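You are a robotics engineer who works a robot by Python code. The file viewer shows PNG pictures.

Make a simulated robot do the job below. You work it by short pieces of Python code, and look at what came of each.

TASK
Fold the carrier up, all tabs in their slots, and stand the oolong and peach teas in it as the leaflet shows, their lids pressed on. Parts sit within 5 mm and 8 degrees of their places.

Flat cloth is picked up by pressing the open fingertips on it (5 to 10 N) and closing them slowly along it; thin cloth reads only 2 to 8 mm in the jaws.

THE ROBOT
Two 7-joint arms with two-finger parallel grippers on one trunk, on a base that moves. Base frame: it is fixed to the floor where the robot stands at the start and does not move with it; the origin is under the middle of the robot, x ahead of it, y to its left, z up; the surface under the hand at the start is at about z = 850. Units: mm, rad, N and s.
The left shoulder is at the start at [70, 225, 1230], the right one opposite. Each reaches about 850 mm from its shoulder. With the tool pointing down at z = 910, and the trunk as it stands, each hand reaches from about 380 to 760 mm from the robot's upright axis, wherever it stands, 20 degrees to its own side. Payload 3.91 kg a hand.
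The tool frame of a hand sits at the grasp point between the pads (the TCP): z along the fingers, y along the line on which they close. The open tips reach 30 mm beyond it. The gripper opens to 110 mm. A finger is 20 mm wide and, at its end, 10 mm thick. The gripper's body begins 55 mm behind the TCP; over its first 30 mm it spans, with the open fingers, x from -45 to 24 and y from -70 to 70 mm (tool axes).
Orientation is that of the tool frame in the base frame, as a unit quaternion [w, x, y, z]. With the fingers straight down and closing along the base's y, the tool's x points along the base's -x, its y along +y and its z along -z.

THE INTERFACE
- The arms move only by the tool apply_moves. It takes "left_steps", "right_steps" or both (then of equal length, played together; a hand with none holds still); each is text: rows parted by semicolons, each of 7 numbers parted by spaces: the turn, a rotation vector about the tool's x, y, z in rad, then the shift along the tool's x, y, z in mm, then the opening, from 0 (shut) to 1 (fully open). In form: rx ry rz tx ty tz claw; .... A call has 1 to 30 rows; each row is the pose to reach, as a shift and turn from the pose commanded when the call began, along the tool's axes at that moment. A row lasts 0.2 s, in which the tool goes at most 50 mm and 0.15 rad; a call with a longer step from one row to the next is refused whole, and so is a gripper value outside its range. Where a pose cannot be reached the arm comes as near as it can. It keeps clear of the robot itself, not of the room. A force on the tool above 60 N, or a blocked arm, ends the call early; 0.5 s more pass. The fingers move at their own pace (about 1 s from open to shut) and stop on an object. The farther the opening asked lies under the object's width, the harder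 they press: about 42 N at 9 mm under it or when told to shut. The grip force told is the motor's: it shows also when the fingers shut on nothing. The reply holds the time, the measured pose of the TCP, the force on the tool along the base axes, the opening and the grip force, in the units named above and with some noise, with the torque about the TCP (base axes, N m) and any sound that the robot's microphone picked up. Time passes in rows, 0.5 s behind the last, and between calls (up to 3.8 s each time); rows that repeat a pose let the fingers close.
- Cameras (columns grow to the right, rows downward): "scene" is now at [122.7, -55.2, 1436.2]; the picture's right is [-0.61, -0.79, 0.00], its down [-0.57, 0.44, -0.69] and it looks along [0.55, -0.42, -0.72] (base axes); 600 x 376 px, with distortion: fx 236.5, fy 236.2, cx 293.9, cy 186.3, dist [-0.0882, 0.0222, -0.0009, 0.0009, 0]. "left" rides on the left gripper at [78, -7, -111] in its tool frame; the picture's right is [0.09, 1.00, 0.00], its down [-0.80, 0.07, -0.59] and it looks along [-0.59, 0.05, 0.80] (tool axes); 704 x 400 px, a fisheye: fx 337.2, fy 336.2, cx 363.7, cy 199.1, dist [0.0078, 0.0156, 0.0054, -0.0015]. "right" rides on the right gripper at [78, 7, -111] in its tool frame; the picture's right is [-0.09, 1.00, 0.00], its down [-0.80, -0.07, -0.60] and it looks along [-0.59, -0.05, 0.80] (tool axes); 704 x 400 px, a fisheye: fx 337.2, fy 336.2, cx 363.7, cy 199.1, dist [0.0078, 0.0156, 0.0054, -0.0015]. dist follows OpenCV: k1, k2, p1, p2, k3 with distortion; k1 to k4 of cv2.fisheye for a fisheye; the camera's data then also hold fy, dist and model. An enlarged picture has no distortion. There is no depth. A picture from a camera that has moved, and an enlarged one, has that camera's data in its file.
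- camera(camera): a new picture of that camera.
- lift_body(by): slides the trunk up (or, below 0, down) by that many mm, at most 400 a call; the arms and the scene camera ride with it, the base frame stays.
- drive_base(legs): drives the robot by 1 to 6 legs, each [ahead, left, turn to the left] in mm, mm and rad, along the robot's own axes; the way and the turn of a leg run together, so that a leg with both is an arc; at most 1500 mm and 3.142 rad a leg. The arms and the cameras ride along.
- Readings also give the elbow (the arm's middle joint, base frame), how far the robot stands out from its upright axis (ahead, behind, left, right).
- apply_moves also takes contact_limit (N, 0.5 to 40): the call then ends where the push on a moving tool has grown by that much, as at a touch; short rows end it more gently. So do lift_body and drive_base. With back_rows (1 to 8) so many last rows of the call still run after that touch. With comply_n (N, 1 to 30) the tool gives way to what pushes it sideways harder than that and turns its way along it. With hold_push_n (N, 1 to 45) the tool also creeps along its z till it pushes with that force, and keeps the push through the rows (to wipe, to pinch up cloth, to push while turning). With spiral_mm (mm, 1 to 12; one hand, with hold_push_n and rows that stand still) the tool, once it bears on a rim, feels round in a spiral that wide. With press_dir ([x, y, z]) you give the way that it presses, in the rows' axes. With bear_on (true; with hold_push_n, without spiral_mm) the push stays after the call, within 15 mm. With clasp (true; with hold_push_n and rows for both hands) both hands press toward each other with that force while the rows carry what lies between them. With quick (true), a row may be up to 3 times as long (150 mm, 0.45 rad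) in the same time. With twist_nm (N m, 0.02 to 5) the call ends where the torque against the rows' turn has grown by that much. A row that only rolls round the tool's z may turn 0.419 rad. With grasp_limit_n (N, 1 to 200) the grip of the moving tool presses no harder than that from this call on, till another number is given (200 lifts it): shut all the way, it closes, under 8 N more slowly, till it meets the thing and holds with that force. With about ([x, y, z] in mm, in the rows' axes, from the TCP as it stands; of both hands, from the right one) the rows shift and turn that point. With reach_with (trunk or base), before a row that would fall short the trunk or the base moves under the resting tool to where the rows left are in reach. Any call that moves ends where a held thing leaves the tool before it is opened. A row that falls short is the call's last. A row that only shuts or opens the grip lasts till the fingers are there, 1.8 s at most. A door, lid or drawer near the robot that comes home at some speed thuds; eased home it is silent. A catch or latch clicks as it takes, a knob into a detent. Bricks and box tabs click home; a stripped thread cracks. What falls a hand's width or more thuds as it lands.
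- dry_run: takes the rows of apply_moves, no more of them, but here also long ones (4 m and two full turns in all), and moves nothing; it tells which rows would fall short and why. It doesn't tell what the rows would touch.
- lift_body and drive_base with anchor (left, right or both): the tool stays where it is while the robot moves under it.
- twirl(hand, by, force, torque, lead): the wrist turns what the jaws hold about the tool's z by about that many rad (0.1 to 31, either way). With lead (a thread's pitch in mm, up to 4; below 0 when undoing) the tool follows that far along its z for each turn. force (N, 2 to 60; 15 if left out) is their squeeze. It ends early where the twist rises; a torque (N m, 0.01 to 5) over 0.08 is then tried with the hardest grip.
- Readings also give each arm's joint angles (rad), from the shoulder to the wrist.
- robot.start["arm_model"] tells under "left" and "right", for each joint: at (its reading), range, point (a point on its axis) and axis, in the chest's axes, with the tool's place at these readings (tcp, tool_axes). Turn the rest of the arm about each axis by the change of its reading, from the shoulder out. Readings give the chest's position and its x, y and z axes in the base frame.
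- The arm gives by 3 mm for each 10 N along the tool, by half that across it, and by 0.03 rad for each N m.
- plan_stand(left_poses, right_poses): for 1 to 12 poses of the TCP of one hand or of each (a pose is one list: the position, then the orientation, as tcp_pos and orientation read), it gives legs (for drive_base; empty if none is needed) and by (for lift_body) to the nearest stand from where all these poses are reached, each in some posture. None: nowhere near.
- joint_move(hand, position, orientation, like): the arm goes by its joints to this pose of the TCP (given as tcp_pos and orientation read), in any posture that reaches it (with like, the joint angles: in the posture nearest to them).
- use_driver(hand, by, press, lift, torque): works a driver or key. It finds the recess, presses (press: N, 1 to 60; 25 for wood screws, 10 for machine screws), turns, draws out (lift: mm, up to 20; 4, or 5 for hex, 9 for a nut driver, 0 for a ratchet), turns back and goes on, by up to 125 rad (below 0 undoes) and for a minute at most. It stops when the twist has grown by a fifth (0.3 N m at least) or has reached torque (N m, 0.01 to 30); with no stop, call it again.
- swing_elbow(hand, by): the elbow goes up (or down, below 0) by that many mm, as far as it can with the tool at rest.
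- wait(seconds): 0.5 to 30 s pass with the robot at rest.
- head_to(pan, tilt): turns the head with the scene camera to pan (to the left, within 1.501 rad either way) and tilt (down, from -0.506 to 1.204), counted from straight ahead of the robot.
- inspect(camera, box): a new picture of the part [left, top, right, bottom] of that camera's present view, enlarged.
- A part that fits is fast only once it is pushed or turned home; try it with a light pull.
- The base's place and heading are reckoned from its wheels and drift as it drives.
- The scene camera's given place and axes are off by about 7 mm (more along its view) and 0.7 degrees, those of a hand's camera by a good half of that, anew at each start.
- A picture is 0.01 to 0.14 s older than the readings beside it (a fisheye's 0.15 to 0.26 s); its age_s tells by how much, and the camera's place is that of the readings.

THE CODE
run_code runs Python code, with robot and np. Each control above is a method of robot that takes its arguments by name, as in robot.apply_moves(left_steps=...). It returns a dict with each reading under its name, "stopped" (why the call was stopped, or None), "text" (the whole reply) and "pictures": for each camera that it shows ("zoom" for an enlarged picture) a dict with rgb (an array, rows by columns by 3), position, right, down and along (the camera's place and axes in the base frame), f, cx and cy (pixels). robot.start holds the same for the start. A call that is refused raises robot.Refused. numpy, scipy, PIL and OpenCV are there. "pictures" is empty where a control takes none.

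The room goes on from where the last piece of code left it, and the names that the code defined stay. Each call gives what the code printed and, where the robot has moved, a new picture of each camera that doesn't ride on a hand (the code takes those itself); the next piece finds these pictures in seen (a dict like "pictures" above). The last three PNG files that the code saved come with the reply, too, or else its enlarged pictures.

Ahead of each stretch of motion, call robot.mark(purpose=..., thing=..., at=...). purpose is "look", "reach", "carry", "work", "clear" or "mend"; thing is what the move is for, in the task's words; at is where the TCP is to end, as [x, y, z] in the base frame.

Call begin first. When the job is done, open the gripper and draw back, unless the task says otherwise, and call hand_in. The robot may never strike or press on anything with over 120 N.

Request:
begin()

```text
The code runs in /workdir/runs/start0.
t: 0.0
left_tcp_pos: [375.5, -24.4, 1110.5]
left_orientation: [-0.001, 0.0, 1.0, 0.0]
left_wrist_force: [0.7, -0.1, 0.0]
left_ft_torque: [0.01, -0.01, 0.01]
left_gripper_width: 110.0
left_grasp_force: 0.0
left_joint angles: [2.264, 0.194, -1.782, 1.883, -1.281, 0.621, -3.004]
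left_elbow: [301.9, 264.4, 1414.2]
right_tcp_pos: [336.4, -401.4, 1080.6]
right_orientation: [-0.001, -0.001, 1.0, 0.001]
right_wrist_force: [0.1, 0.1, -0.5]
right_ft_torque: [0.02, 0.03, -0.02]
right_gripper_width: 109.8
right_grasp_force: 0.0
right_joint angles: [0.243, 2.014, -0.072, 2.182, -1.464, 0.456, 2.136]
right_elbow: [59.7, -495.8, 1358.9]
trunk travel left (down, up): [-725.0, 215.0]
robot x, y, heading: [-5.0, -1.9, 0.002]
stands out: [421.0, 265.0, 322.0, 578.0]
chest position: [3.2, -2.4, 1229.6]
chest axes: [[1.0, 0.0, -0.003], [0.0, 1.0, 0.0019], [0.003, -0.0019, 1.0]]
head pan, tilt: [-0.654, 0.801]
at 0 s; pictures: scene
```

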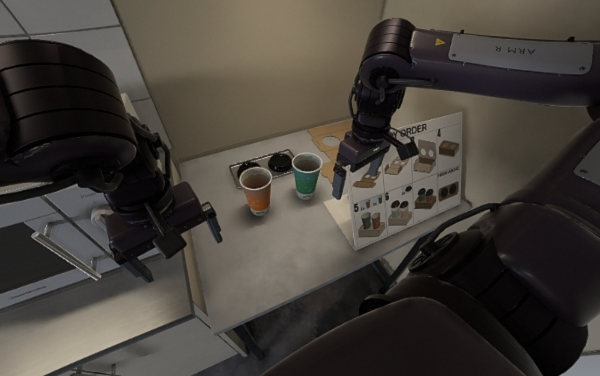

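```python
from PIL import Image
import json
print({k:(v if k!='pictures' else list(v.keys())) for k,v in robot.start.items() if k!='text'})
def save(p,name,scale=1):
    im=Image.fromarray(np.asarray(p['rgb']).astype(np.uint8))
    if scale!=1: im=im.resize((int(im.width*scale),int(im.height*scale)),Image.LANCZOS)
    im.save(name)
r=robot.inspect(camera='scene',box=[340,100,480,260])
print(r['text']); print({k:v for k,v in r['pictures']['zoom'].items() if k!='rgb'}, r['pictures']['zoom']['rgb'].shape)
save(r['pictures']['zoom'],'z1.png')
r=robot.camera(camera='right'); save(r['pictures']['right'],'r.png',1.5)
print({k:v for k,v in r['pictures']['right'].items() if k!='rgb'})
r=robot.camera(camera='left'); save(r['pictures']['left'],'l.png',1.5)
```

```text
{'stopped': None, 't': 0.0, 'left_tcp_pos': [375.5, -24.4, 1110.5], 'left_orientation': [-0.001, 0.0, 1.0, 0.0], 'left_wrist_force': [0.7, -0.1, 0.0], 'left_ft_torque': [0.01, -0.01, 0.01], 'left_gripper_width': 110.0, 'left_grasp_force': 0.0, 'left_joint angles': [2.264, 0.194, -1.782, 1.883, -1.281, 0.621, -3.004], 'left_elbow': [301.9, 264.4, 1414.2], 'right_tcp_pos': [336.4, -401.4, 1080.6], 'right_orientation': [-0.001, -0.001, 1.0, 0.001], 'right_wrist_force': [0.1, 0.1, -0.5], 'right_ft_torque': [0.02, 0.03, -0.02], 'right_gripper_width': 109.8, 'right_grasp_force': 0.0, 'right_joint angles': [0.243, 2.014, -0.072, 2.182, -1.464, 0.456, 2.136], 'right_elbow': [59.7, -495.8, 1358.9], 'trunk travel left (down, up)': [-725.0, 215.0], 'robot x, y, heading': [-5.0, -1.9, 0.002], 'stands out': [421.0, 265.0, 322.0, 578.0], 'chest position': [3.2, -2.4, 1229.6], 'chest axes': [[1.0, 0.0, -0.003], [0.0, 1.0, 0.0019], [0.003, -0.0019, 1.0]], 'head pan, tilt': [-0.654, 0.801], 'pictures': ['scene', 'right', 'left'], 'arm_model':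 {'left': {'at': [2.26422, 0.19426, -1.78181, 1.88321, -1.28055, 0.62204, -3.00336], 'range': [[-1.15192, 2.96706], [-0.40143, 2.56563], [-2.56563, 2.56563], [0.03491, 2.51327], [-1.46608, 1.46608], [-2.00713, 2.00713], [-3.00197, 3.00197]], 'point': [[66.3, 157.3, 0.1], [66.3, 227.3, 0.0], [134.0, 244.8, 56.6], [297.7, 266.4, 187.9], [323.5, -13.0, 134.3], [367.1, -19.2, 73.6], [367.4, -19.4, 18.6]], 'axis': [[0.0, -1.0, 0.0019], [-0.6414, 0.0014, 0.7672], [-0.7527, -0.1943, -0.629], [0.5962, 0.2041, -0.7765], [-0.8021, 0.11, -0.5869], [0.1377, 0.9905, -0.0025], [-0.0048, 0.0032, 1.0]], 'slides': [False, False, False, False, False, False, False], 'tcp': [368.0, -19.8, -116.4], 'tool_axes': [[-1.0, -0.0001, -0.0048], [-0.0001, 1.0, -0.0032], [0.0048, -0.0032, -1.0]]}, 'right': {'at': [0.24243, 2.01428, -0.07226, 2.18149, -1.46363, 0.45623, 2.13628], 'range': [[-1.15192, 2.96706], [-0.40143, 2.56563], [-2.56563, 2.56563], [0.03491, 2.51327], [-1.46608, 1.46608], [-2.00713, 2.00713], [-3.00197, 3.00197]], 'point': [[66.3, -152.7, 0.7], [66.3, -222.7, 0.8], [56.9, -303.9, 38.4], [54.7, -494.1, 129.8], [310.9, -368.9, 112.2], [328.9, -396.9, 45.0], [329.2, -397.1, -10.0]], 'axis': [[0.0, -1.0, 0.0019], [-0.97, -0.0005, -0.243], [-0.1043, -0.9025, 0.4179], [-0.1489, 0.4296, 0.8907], [0.4785, -0.757, 0.4451], [0.8445, 0.5355, 0.0029], [0.0051, -0.0026, -1.0]], 'slides': [False, False, False, False, False, False, False], 'tcp': [329.9, -397.4, -145.0], 'tool_axes': [[-1.0, 0.0004, -0.0051], [0.0004, 1.0, -0.0026], [0.0051, -0.0026, -1.0]]}}}
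2.22 times; it has an f, cx and cy of its own
{'position': array([ 122.7,  -55.2, 1436.2]), 'right': array([-6.088e-01, -7.934e-01,  3.000e-04]), 'down': array([-0.5718,  0.4385, -0.6934]), 'along': array([ 0.55  , -0.4223, -0.7206]), 'f': 524.7, 'cx': 30.0, 'cy': 202.6, 'age_s': 0.03} (377, 600, 3)
{'position': array([ 258.1, -394.5, 1192.9]), 'right': array([0.0881, 0.9961, 0.0019]), 'down': array([ 0.8007, -0.072 ,  0.5948]), 'along': array([ 0.5926, -0.0509, -0.8039]), 'f': 337.2, 'cx': 363.7, 'cy': 199.1, 'fy': 336.2, 'dist': array([ 0.0078,  0.0156,  0.0054, -0.0015]), 'model': 'fisheye', 'age_s': 0.233}
at 0 s; pictures: z1.png, r.png, l.png
```

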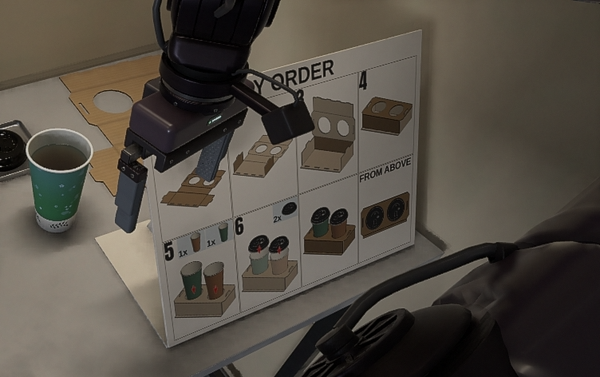

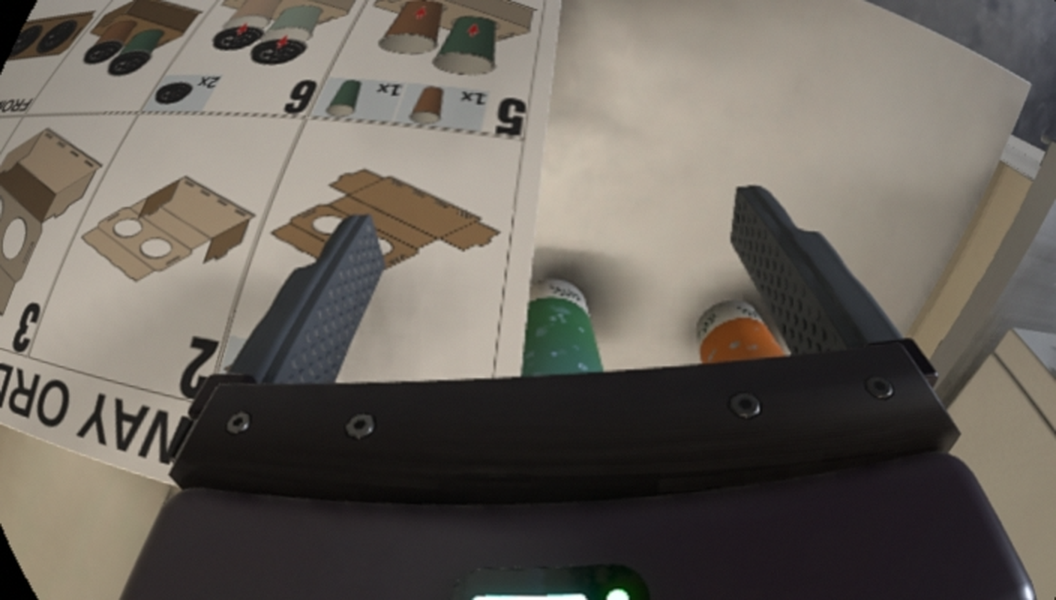

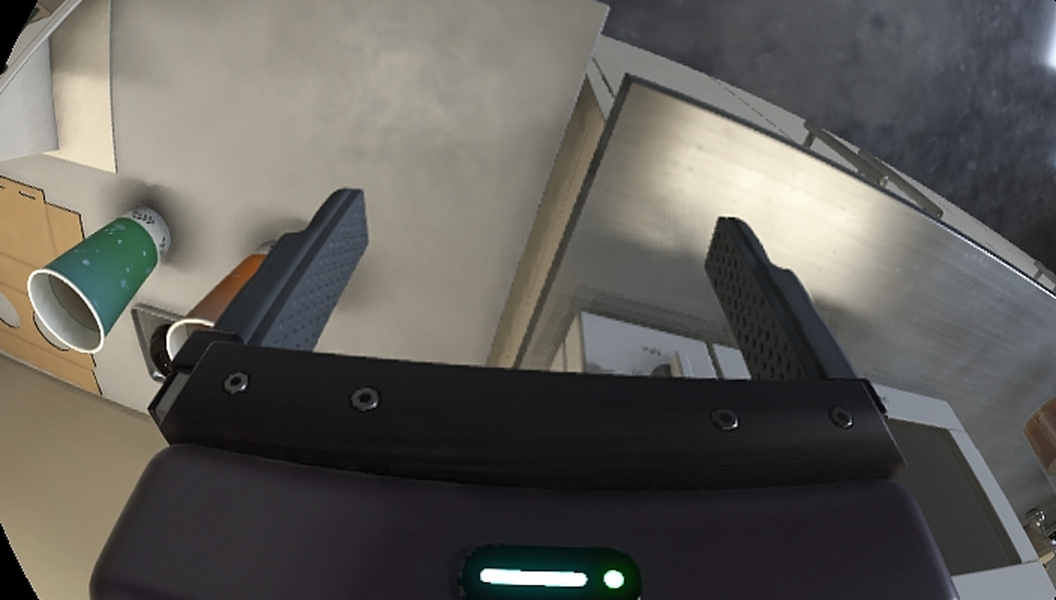

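```python
def zoom(cam,box,name,rot=False,scale=1.6):
    r=robot.inspect(camera=cam,box=box); p=r['pictures']['zoom']
    im=Image.fromarray(np.asarray(p['rgb']).astype(np.uint8))
    if rot: im=im.rotate(180)
    im=im.resize((int(im.width*scale),int(im.height*scale)),Image.LANCZOS); im.save(name)
    return p
zoom('right',[170,90,350,200],'a.png',True)
zoom('right',[30,90,200,200],'b.png',True)
zoom('right',[180,0,370,100],'c.png',True)
```

```text
at 0 s; pictures: a.png, b.png, c.png
```

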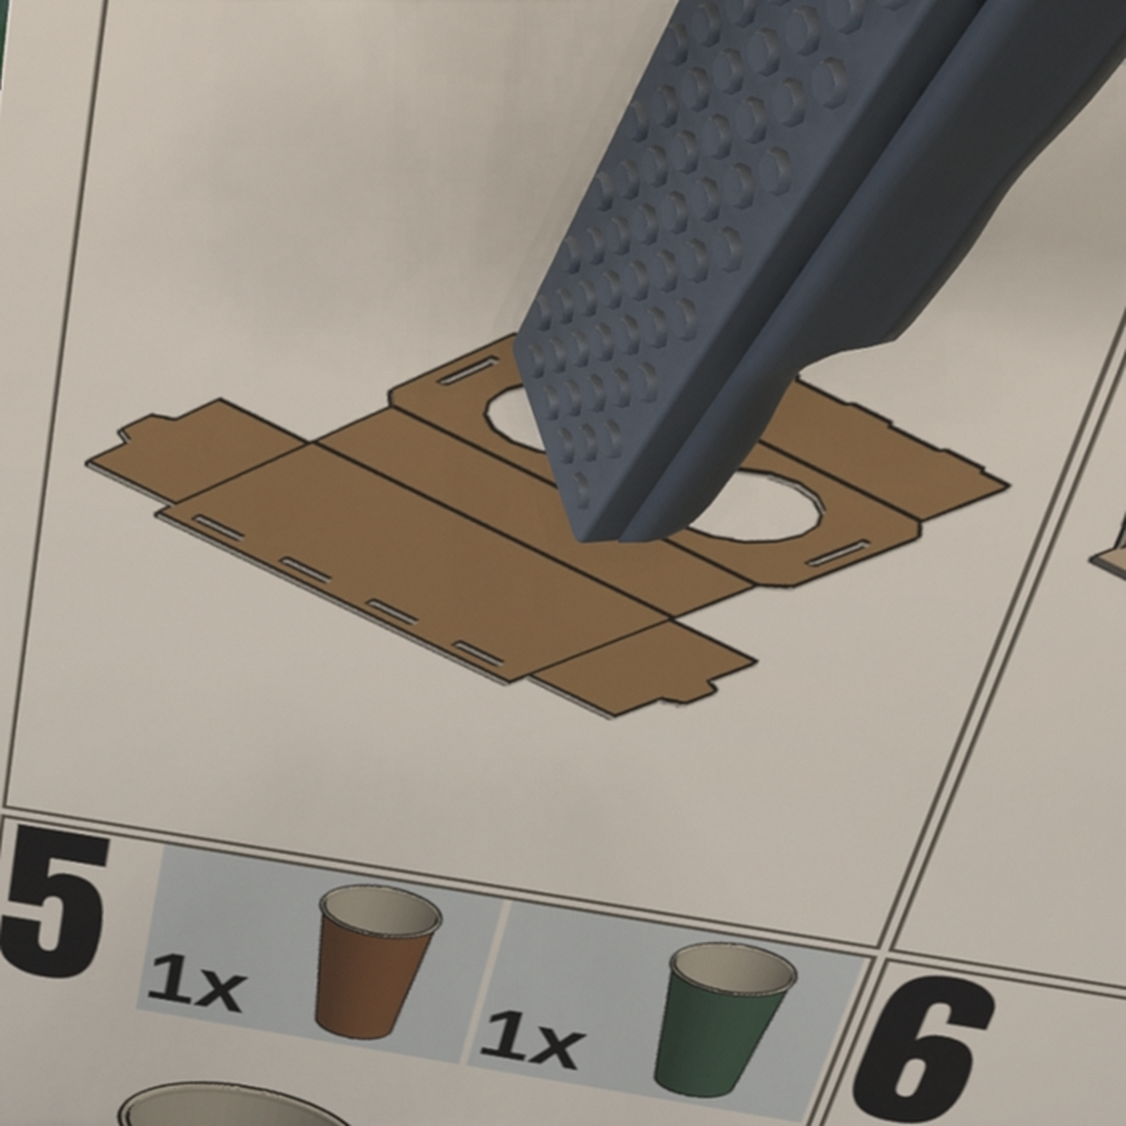

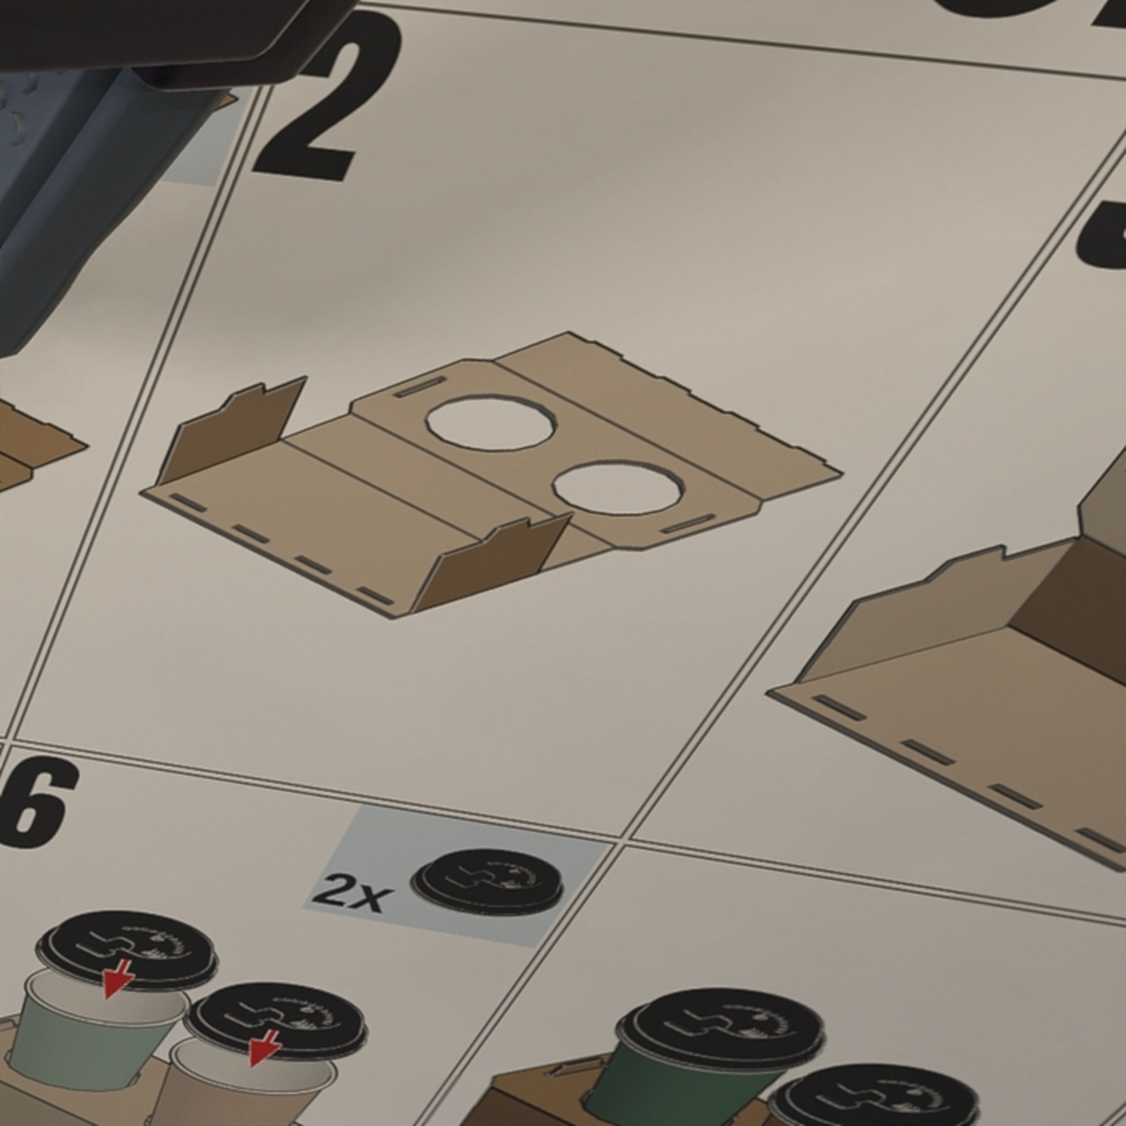

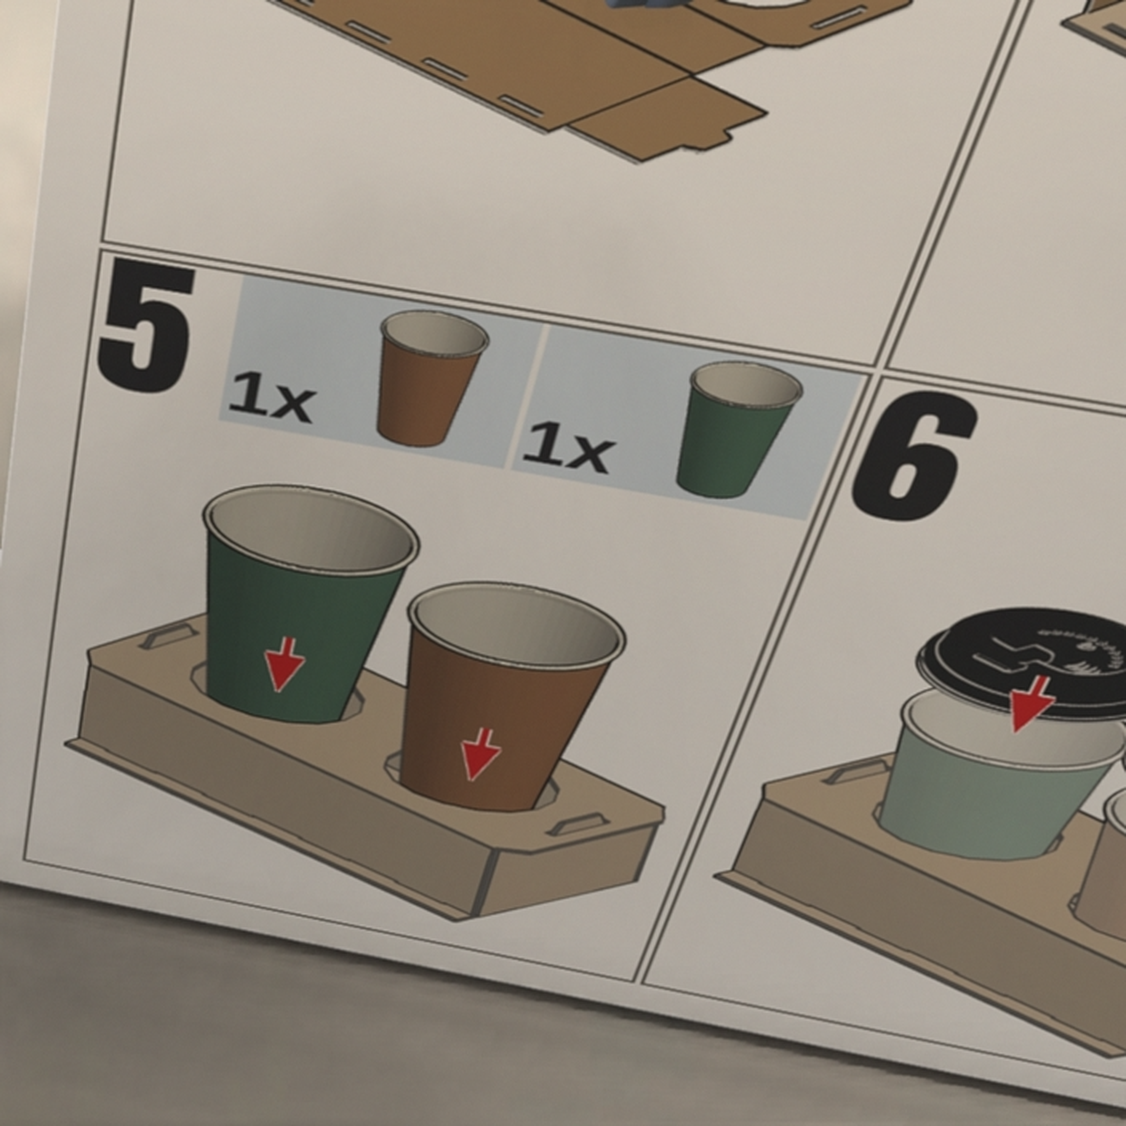

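```python
zoom('scene',[405,120,470,180],'a.png')
zoom('scene',[405,170,470,220],'b.png')
zoom('scene',[350,190,425,245],'c.png')
```

```text
at 0 s; pictures: a.png, b.png, c.png
```

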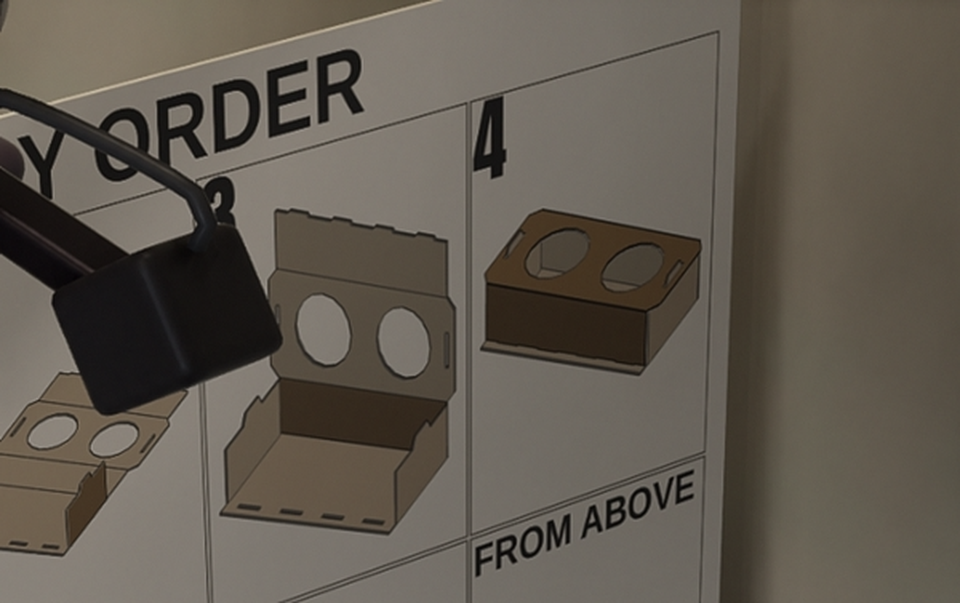

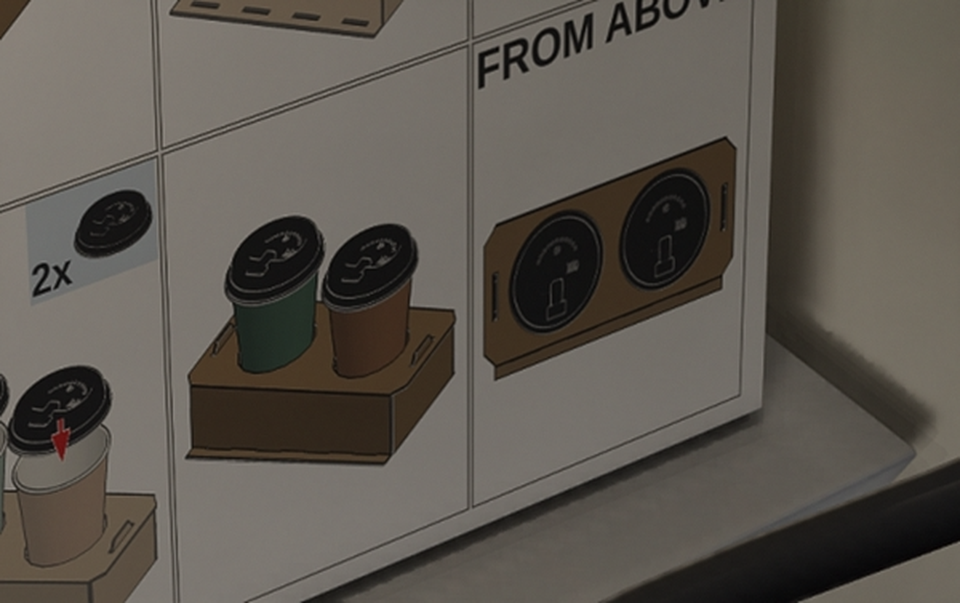

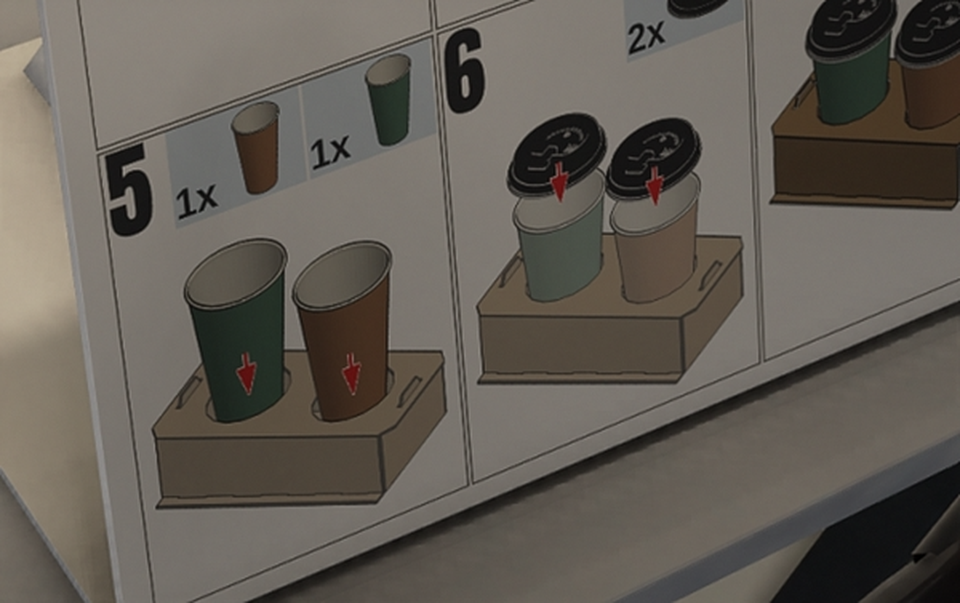

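```python
pz1=zoom('scene',[215,105,365,235],'a.png')
pz2=zoom('scene',[295,110,365,200],'b.png')
pz3=zoom('left',[0,90,150,290],'c.png',True)
```

```text
at 0 s; pictures: a.png, b.png, c.png
```

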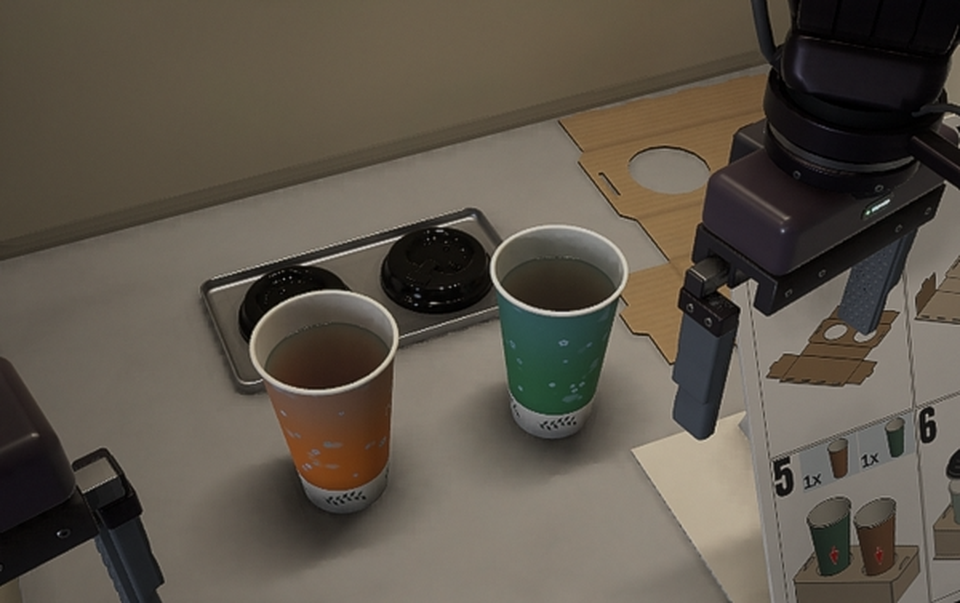

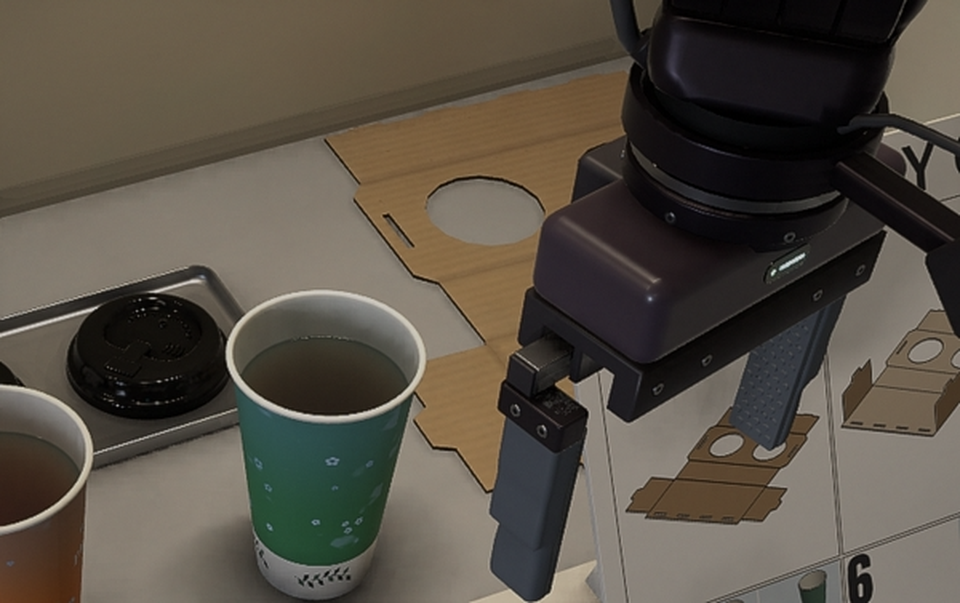

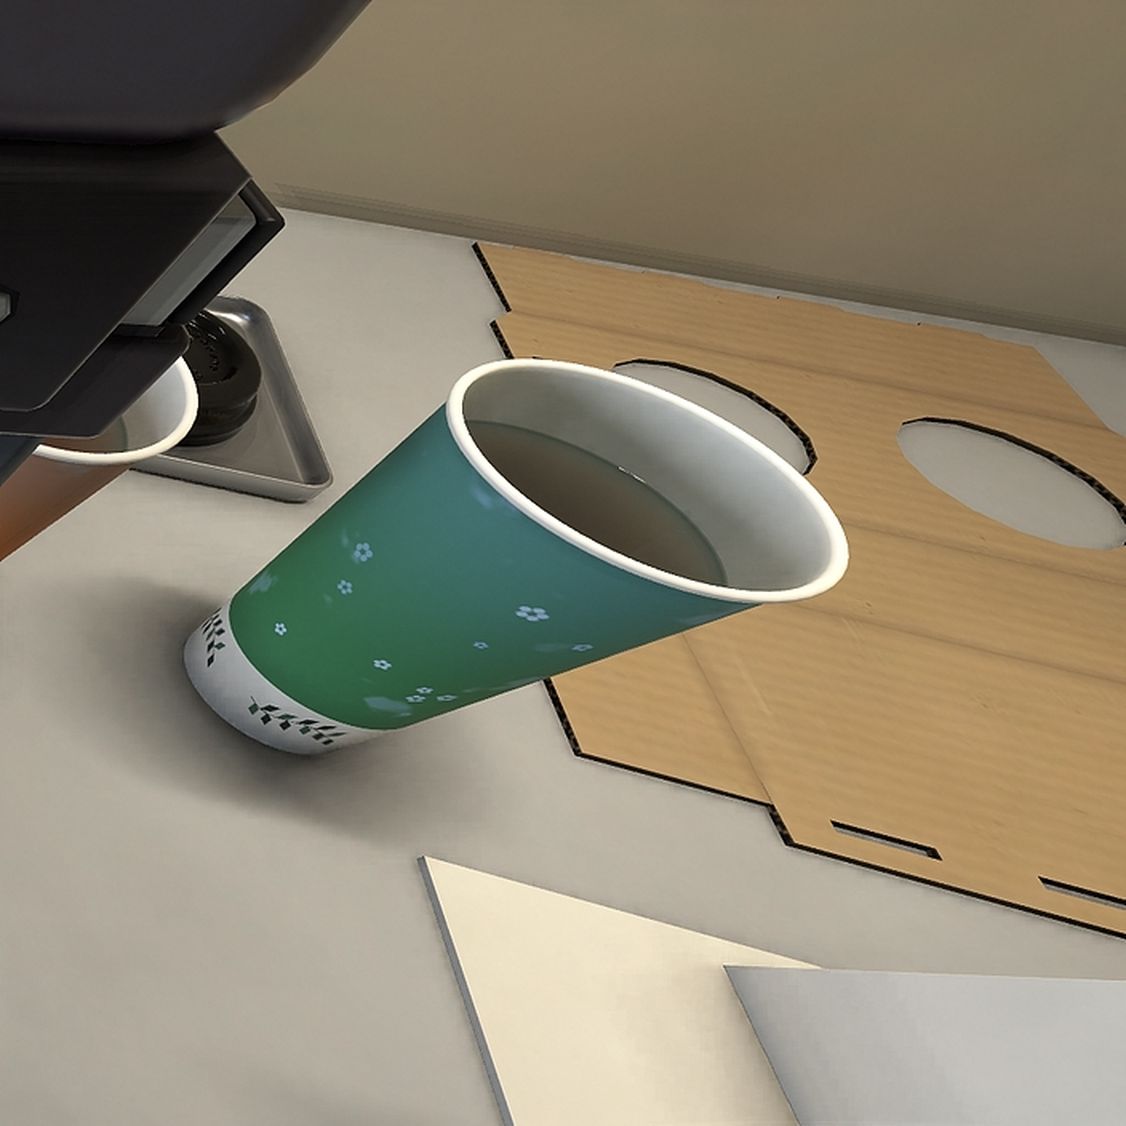

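```python
import cv2
from scipy.spatial.transform import Rotation as Rot
def proj(p,P):
    P=np.asarray(P,float); d=P-np.asarray(p['position'])
    x=d@np.asarray(p['right']); y=d@np.asarray(p['down']); z=d@np.asarray(p['along'])
    fx=p['f']; fy=p.get('fy',fx); dist=p.get('dist',None)
    if p.get('model')=='fisheye':
        r=np.hypot(x,y); th=np.arctan2(r,z); k=dist
        td=th*(1+k[0]*th**2+k[1]*th**4+k[2]*th**6+k[3]*th**8)
        u=fx*td*x/np.maximum(r,1e-9)+p['cx']; v=fy*td*y/np.maximum(r,1e-9)+p['cy']
        bad=th>1.5
    else:
        zz=np.where(z>1e-6,z,1e-6); a=x/zz; b=y/zz; bad=z<=0
        if dist is not None:
            k1,k2,p1,p2,k3=dist; r2=a*a+b*b; bad=bad|(r2>4)
            s=1+k1*r2+k2*r2**2+k3*r2**3
            a,b=a*s+2*p1*a*b+p2*(r2+2*a*a), b*s+p1*(r2+2*b*b)+2*p2*a*b
        u=fx*a+p['cx']; v=fy*b+p['cy']
    u=np.where(bad,-1e4,u); v=np.where(bad,-1e4,v)
    return np.stack([u,v],-1)
def ray(p,uv):
    uv=np.asarray(uv,float); fx=p['f']; fy=p.get('fy',fx); dist=p.get('dist',None)
    K=np.array([[fx,0,p['cx']],[0,fy,p['cy']],[0,0,1.]])
    if p.get('model')=='fisheye':
        a=(uv[0]-p['cx'])/fx; b=(uv[1]-p['cy'])/fy; td=np.hypot(a,b); th=td; k=dist
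        for _ in range(20): th=td/(1+k[0]*th**2+k[1]*th**4+k[2]*th**6+k[3]*th**8)
        d=np.array([np.sin(th)*a/max(td,1e-9),np.sin(th)*b/max(td,1e-9),np.cos(th)])
    elif dist is not None:
        q=cv2.undistortPoints(uv.reshape(1,1,2),K,np.asarray(dist,float)).ravel(); d=np.array([q[0],q[1],1])
    else: d=np.array([(uv[0]-p['cx'])/fx,(uv[1]-p['cy'])/fy,1])
    w=d[0]*np.asarray(p['right'])+d[1]*np.asarray(p['down'])+d[2]*np.asarray(p['along'])
    return w/np.linalg.norm(w)
def hit(p,uv,z=850):
    w=ray(p,uv); o=np.asarray(p['position']); return o+w*(z-o[2])/w[2]
def tri(*pairs):
    A=np.zeros((3,3)); b=np.zeros(3)
    for p,uv in pairs:
        w=ray(p,uv); M=np.eye(3)-np.outer(w,w); A+=M; b+=M@np.asarray(p['position'])
    X=np.linalg.solve(A,b)
    res=[np.linalg.norm((np.eye(3)-np.outer(ray(p,uv),ray(p,uv)))@(X-p['position'])) for p,uv in pairs]
    return X,np.round(res,1)
def ortho(p,x0,x1,y0,y1,z=850,s=1.0,grid=50):
    # picture up = +x, left = +y
    xs=np.arange(x1,x0,-1/s); ys=np.arange(y1,y0,-1/s)
    X,Y=np.meshgrid(xs,ys,indexing='ij'); P=np.stack([X,Y,np.full_like(X,z)],-1)
    uv=proj(p,P).astype(np.float32)
    im=cv2.remap(np.asarray(p['rgb']).astype(np.uint8),uv[...,0],uv[...,1],cv2.INTER_CUBIC)
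    if grid:
        ov=im.copy()
        for x in np.arange(np.ceil(x0/grid)*grid,x1,grid):
            r=int(round((x1-x)*s)); cv2.line(ov,(0,r),(im.shape[1],r),(0,255,255),1); cv2.putText(im,str(int(x)),(2,r-2),0,0.45,(255,255,0),1); cv2.putText(ov,str(int(x)),(2,r-2),0,0.45,(255,255,0),1)
        for y in np.arange(np.ceil(y0/grid)*grid,y1,grid):
            c=int(round((y1-y)*s)); cv2.line(ov,(c,0),(c,im.shape[0]),(0,255,255),1); cv2.putText(im,str(int(y)),(c+2,12),0,0.45,(255,255,0),1); cv2.putText(ov,str(int(y)),(c+2,12),0,0.45,(255,255,0),1)
        im=cv2.addWeighted(im,0.7,ov,0.3,0)
    return im
def sv(im,name): Image.fromarray(im).save(name)
S0=robot.camera(camera='scene')['pictures']['scene']; L0=robot.camera(camera='left')['pictures']['left']; R0=robot.camera(camera='right')['pictures']['right']
sv(ortho(S0,150,950,-950,150,s=1),'a.png'); sv(ortho(L0,150,950,-950,150,s=1),'b.png'); sv(ortho(pz3,400,950,-850,-250,s=1.8),'c.png')
print({k:v for k,v in pz3.items() if k!='rgb'},pz3['rgb'].shape)
```

```text
{'position': array([ 296.6,  -31.8, 1222.9]), 'right': array([-0.0878,  0.9961,  0.002 ]), 'down': array([0.8012, 0.0694, 0.5944]), 'along': array([ 0.592 ,  0.0537, -0.8042]), 'f': 646.1, 'cx': 1175.0, 'cy': 383.8, 'age_s': 0.226} (704, 704, 3)
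at 0 s; pictures: a.png, b.png, c.png
```

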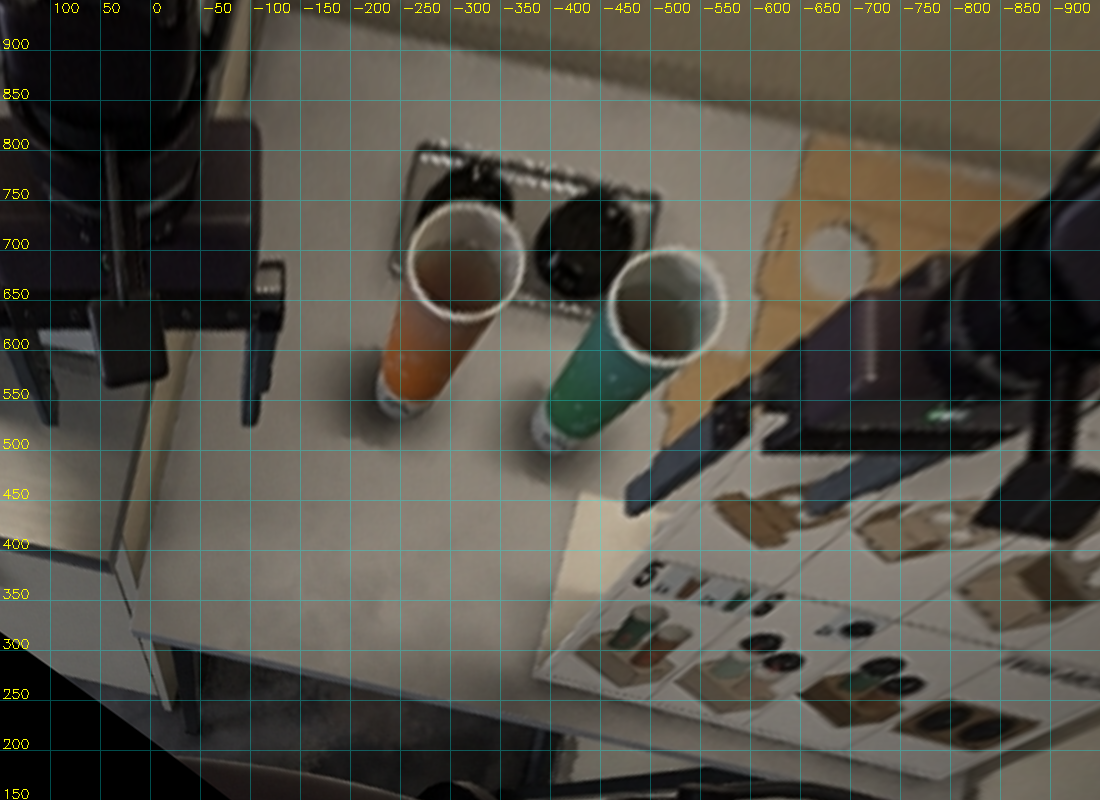

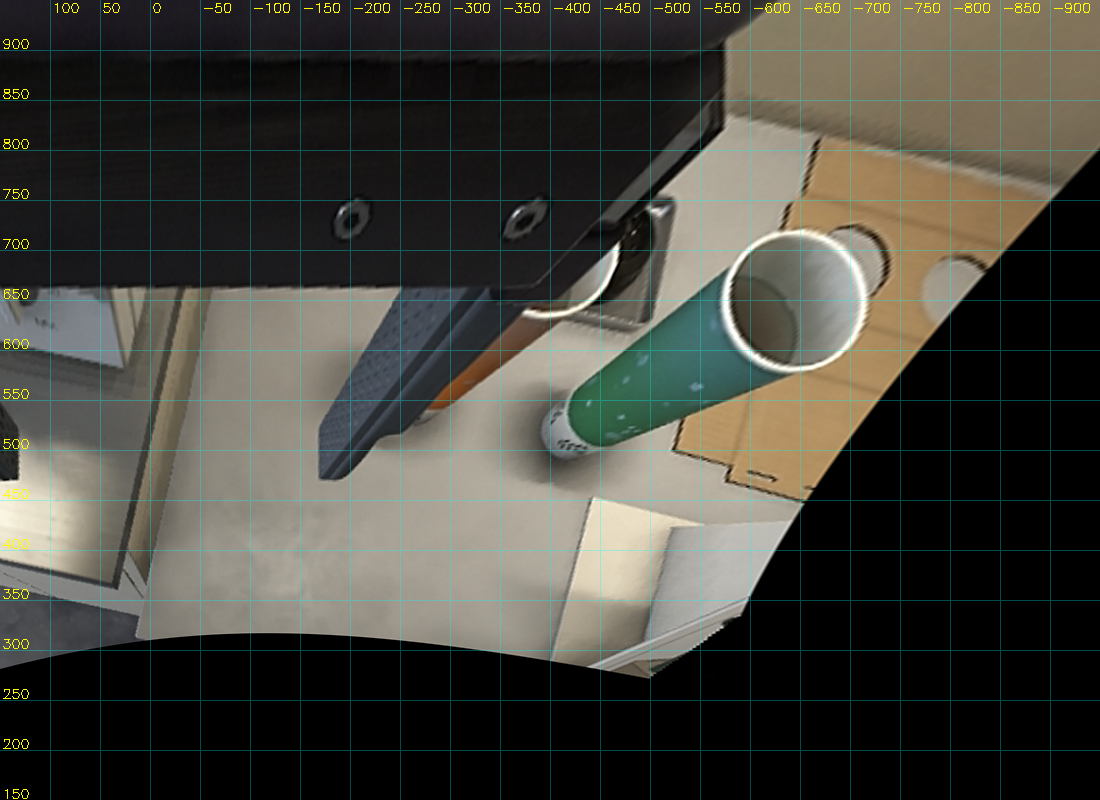

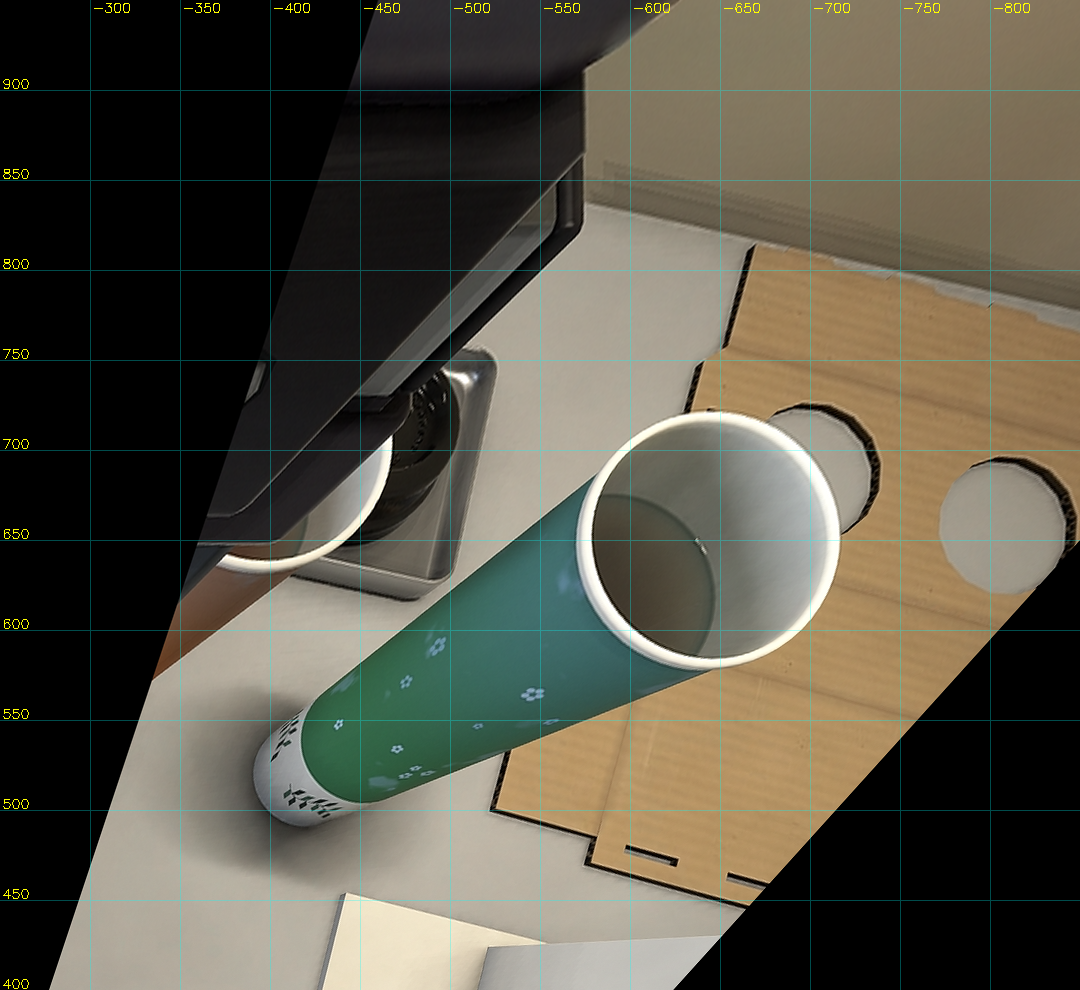

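```python
save(S0,'a.png',2.5)
pz4=zoom('scene',[300,40,600,300],'b.png',scale=2)
pz5=zoom('left',[0,0,130,130],'c.png',True)
```

```text
at 0 s; pictures: a.png, b.png, c.png
```

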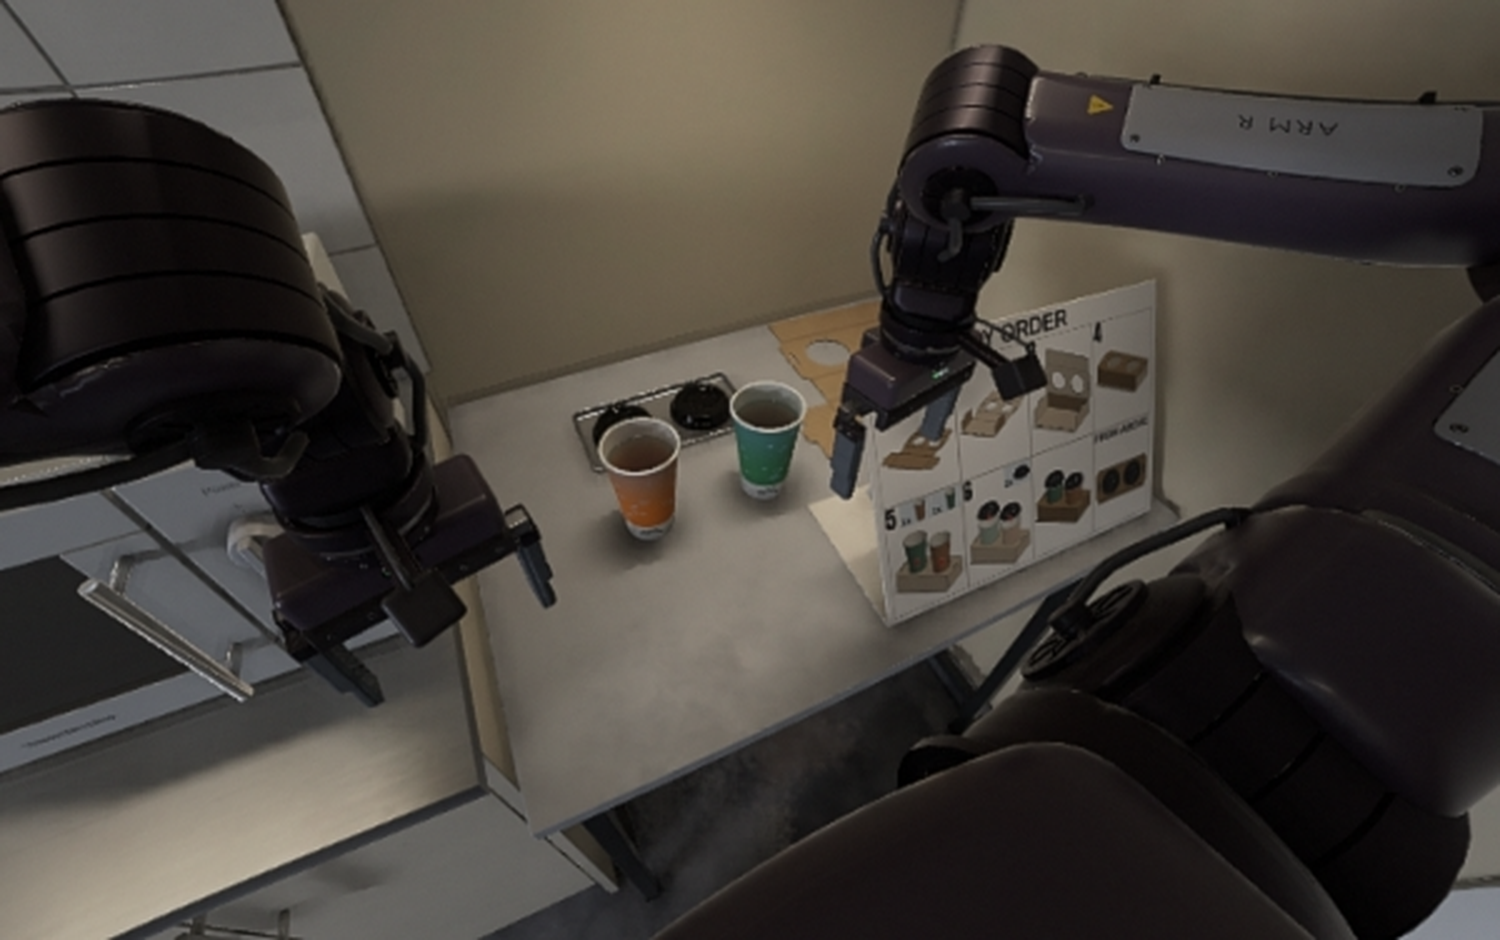

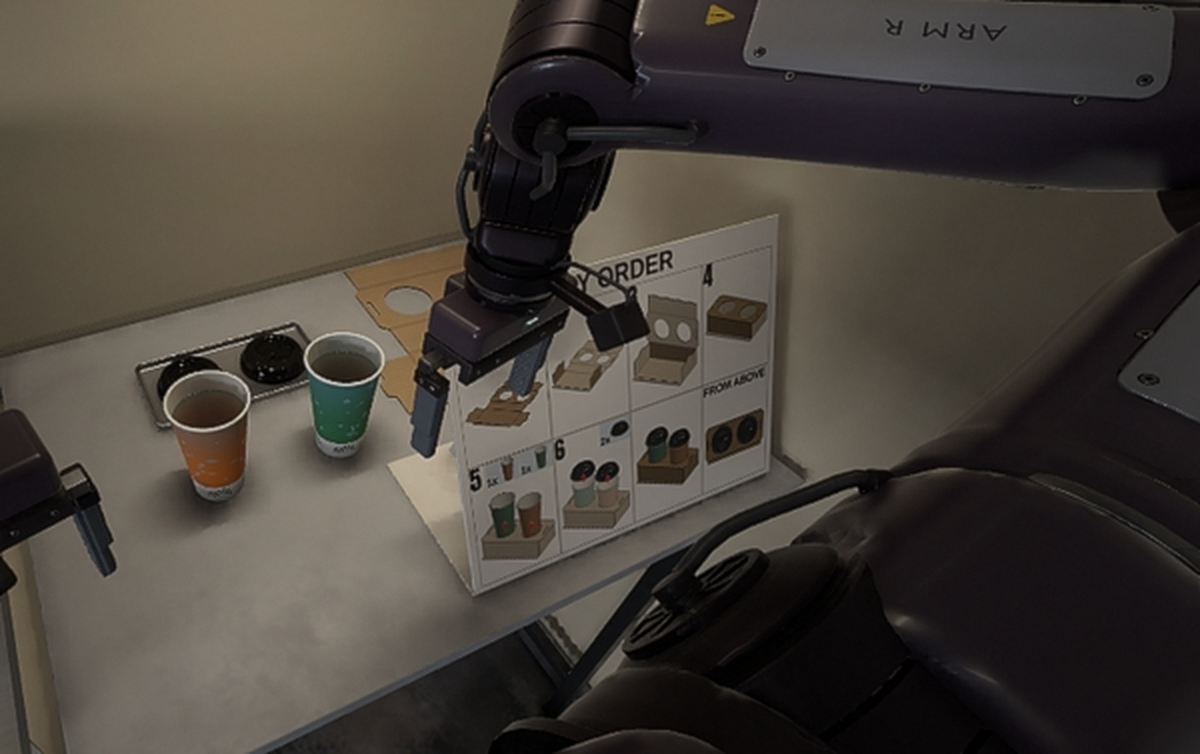

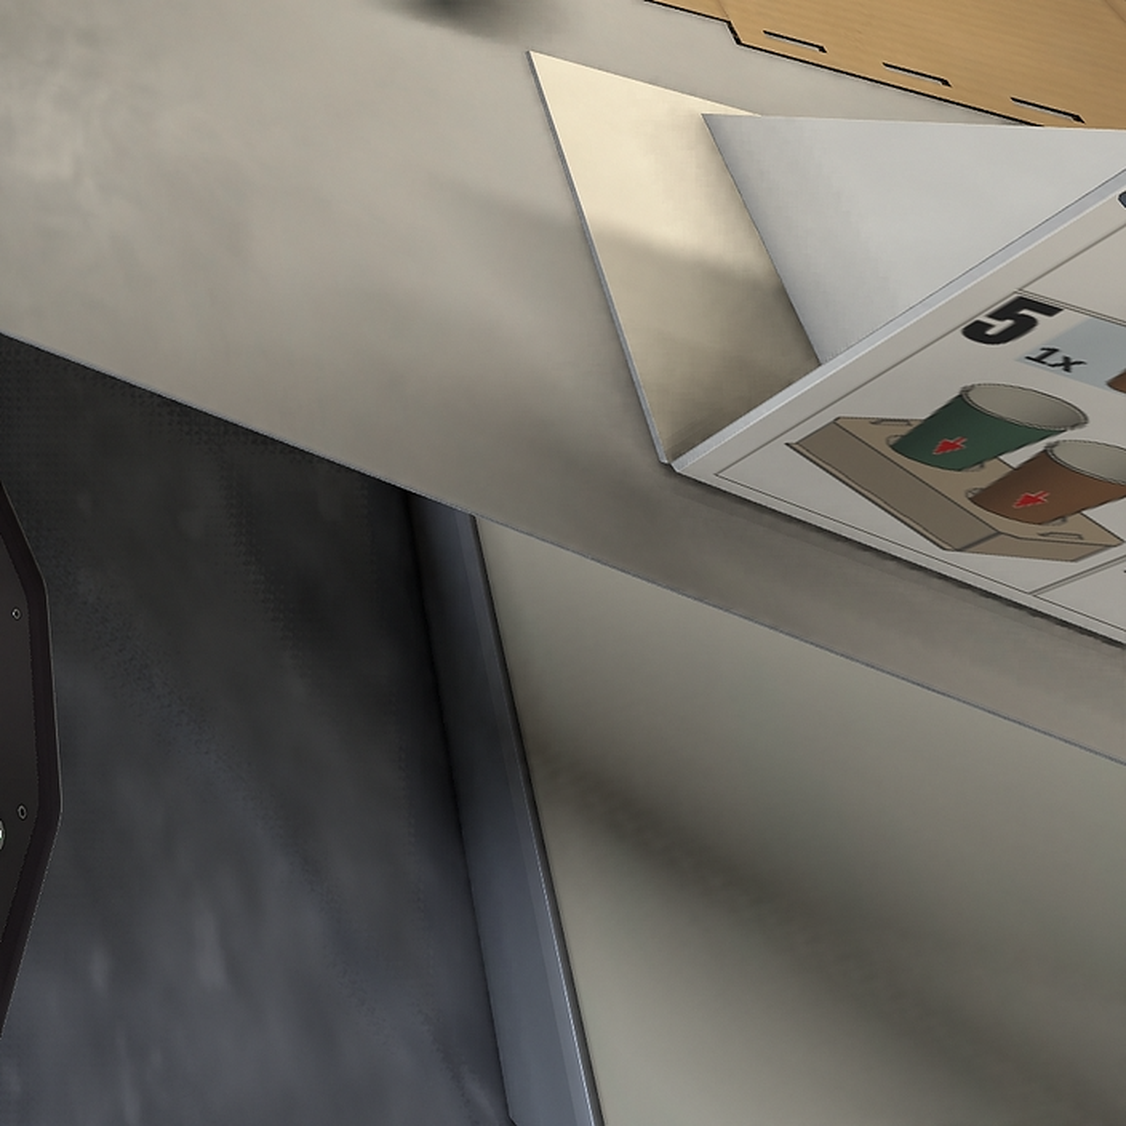

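```python
np.set_printoptions(precision=1,suppress=True)
def px(uv,s): return (np.array(uv,float)+0.5)/s-0.5
for n,uv in dict(FL=(537,835),BL=(452,405),FR=(1182,515),leafBL=(890,627),leafBR=(1152,512),baseB=(808,505),counter=(483,787)).items():
    print(n,hit(S0,px(uv,2.5)))
# leaflet top right from scene & right cam
pr=zoom('right',[0,120,180,340],'a.png',False,1.5)
pr2=zoom('right',[540,0,704,260],'b.png',False,1.5)
def upx(uv,s=1.6,n=704): return (n-1)-px(uv,s)
print('base corner', tri((pz1,px((632,448),1.6)),(pz3,upx((422,857)))))
print('carrier far-left', tri((pz2,px((326,138),1.6)),(pz3,upx((478,243)))))
print('flap corner', tri((pz2,px((491,491),1.6)),(pz3,upx((581,753)))))
```

```text
FL [317.8  16.2 850. ]
BL [ 946.3 -127.6  850. ]
FR [ 137.  -815.1  850. ]
leafBL [ 271.6 -384.1  850. ]
leafBR [ 165.9 -786.7  850. ]
baseB [ 457.9 -431.1  850. ]
counter [384.5  39.7 850. ]
base corner (array([ 444.8, -417.5,  871.6]), array([0.2, 0.2]))
carrier far-left (array([ 792.1, -642.3,  866.5]), array([0.9, 0.9]))
flap corner (array([ 490.2, -500.3,  867.8]), array([0.7, 0.7]))
at 0 s; pictures: a.png, b.png
```

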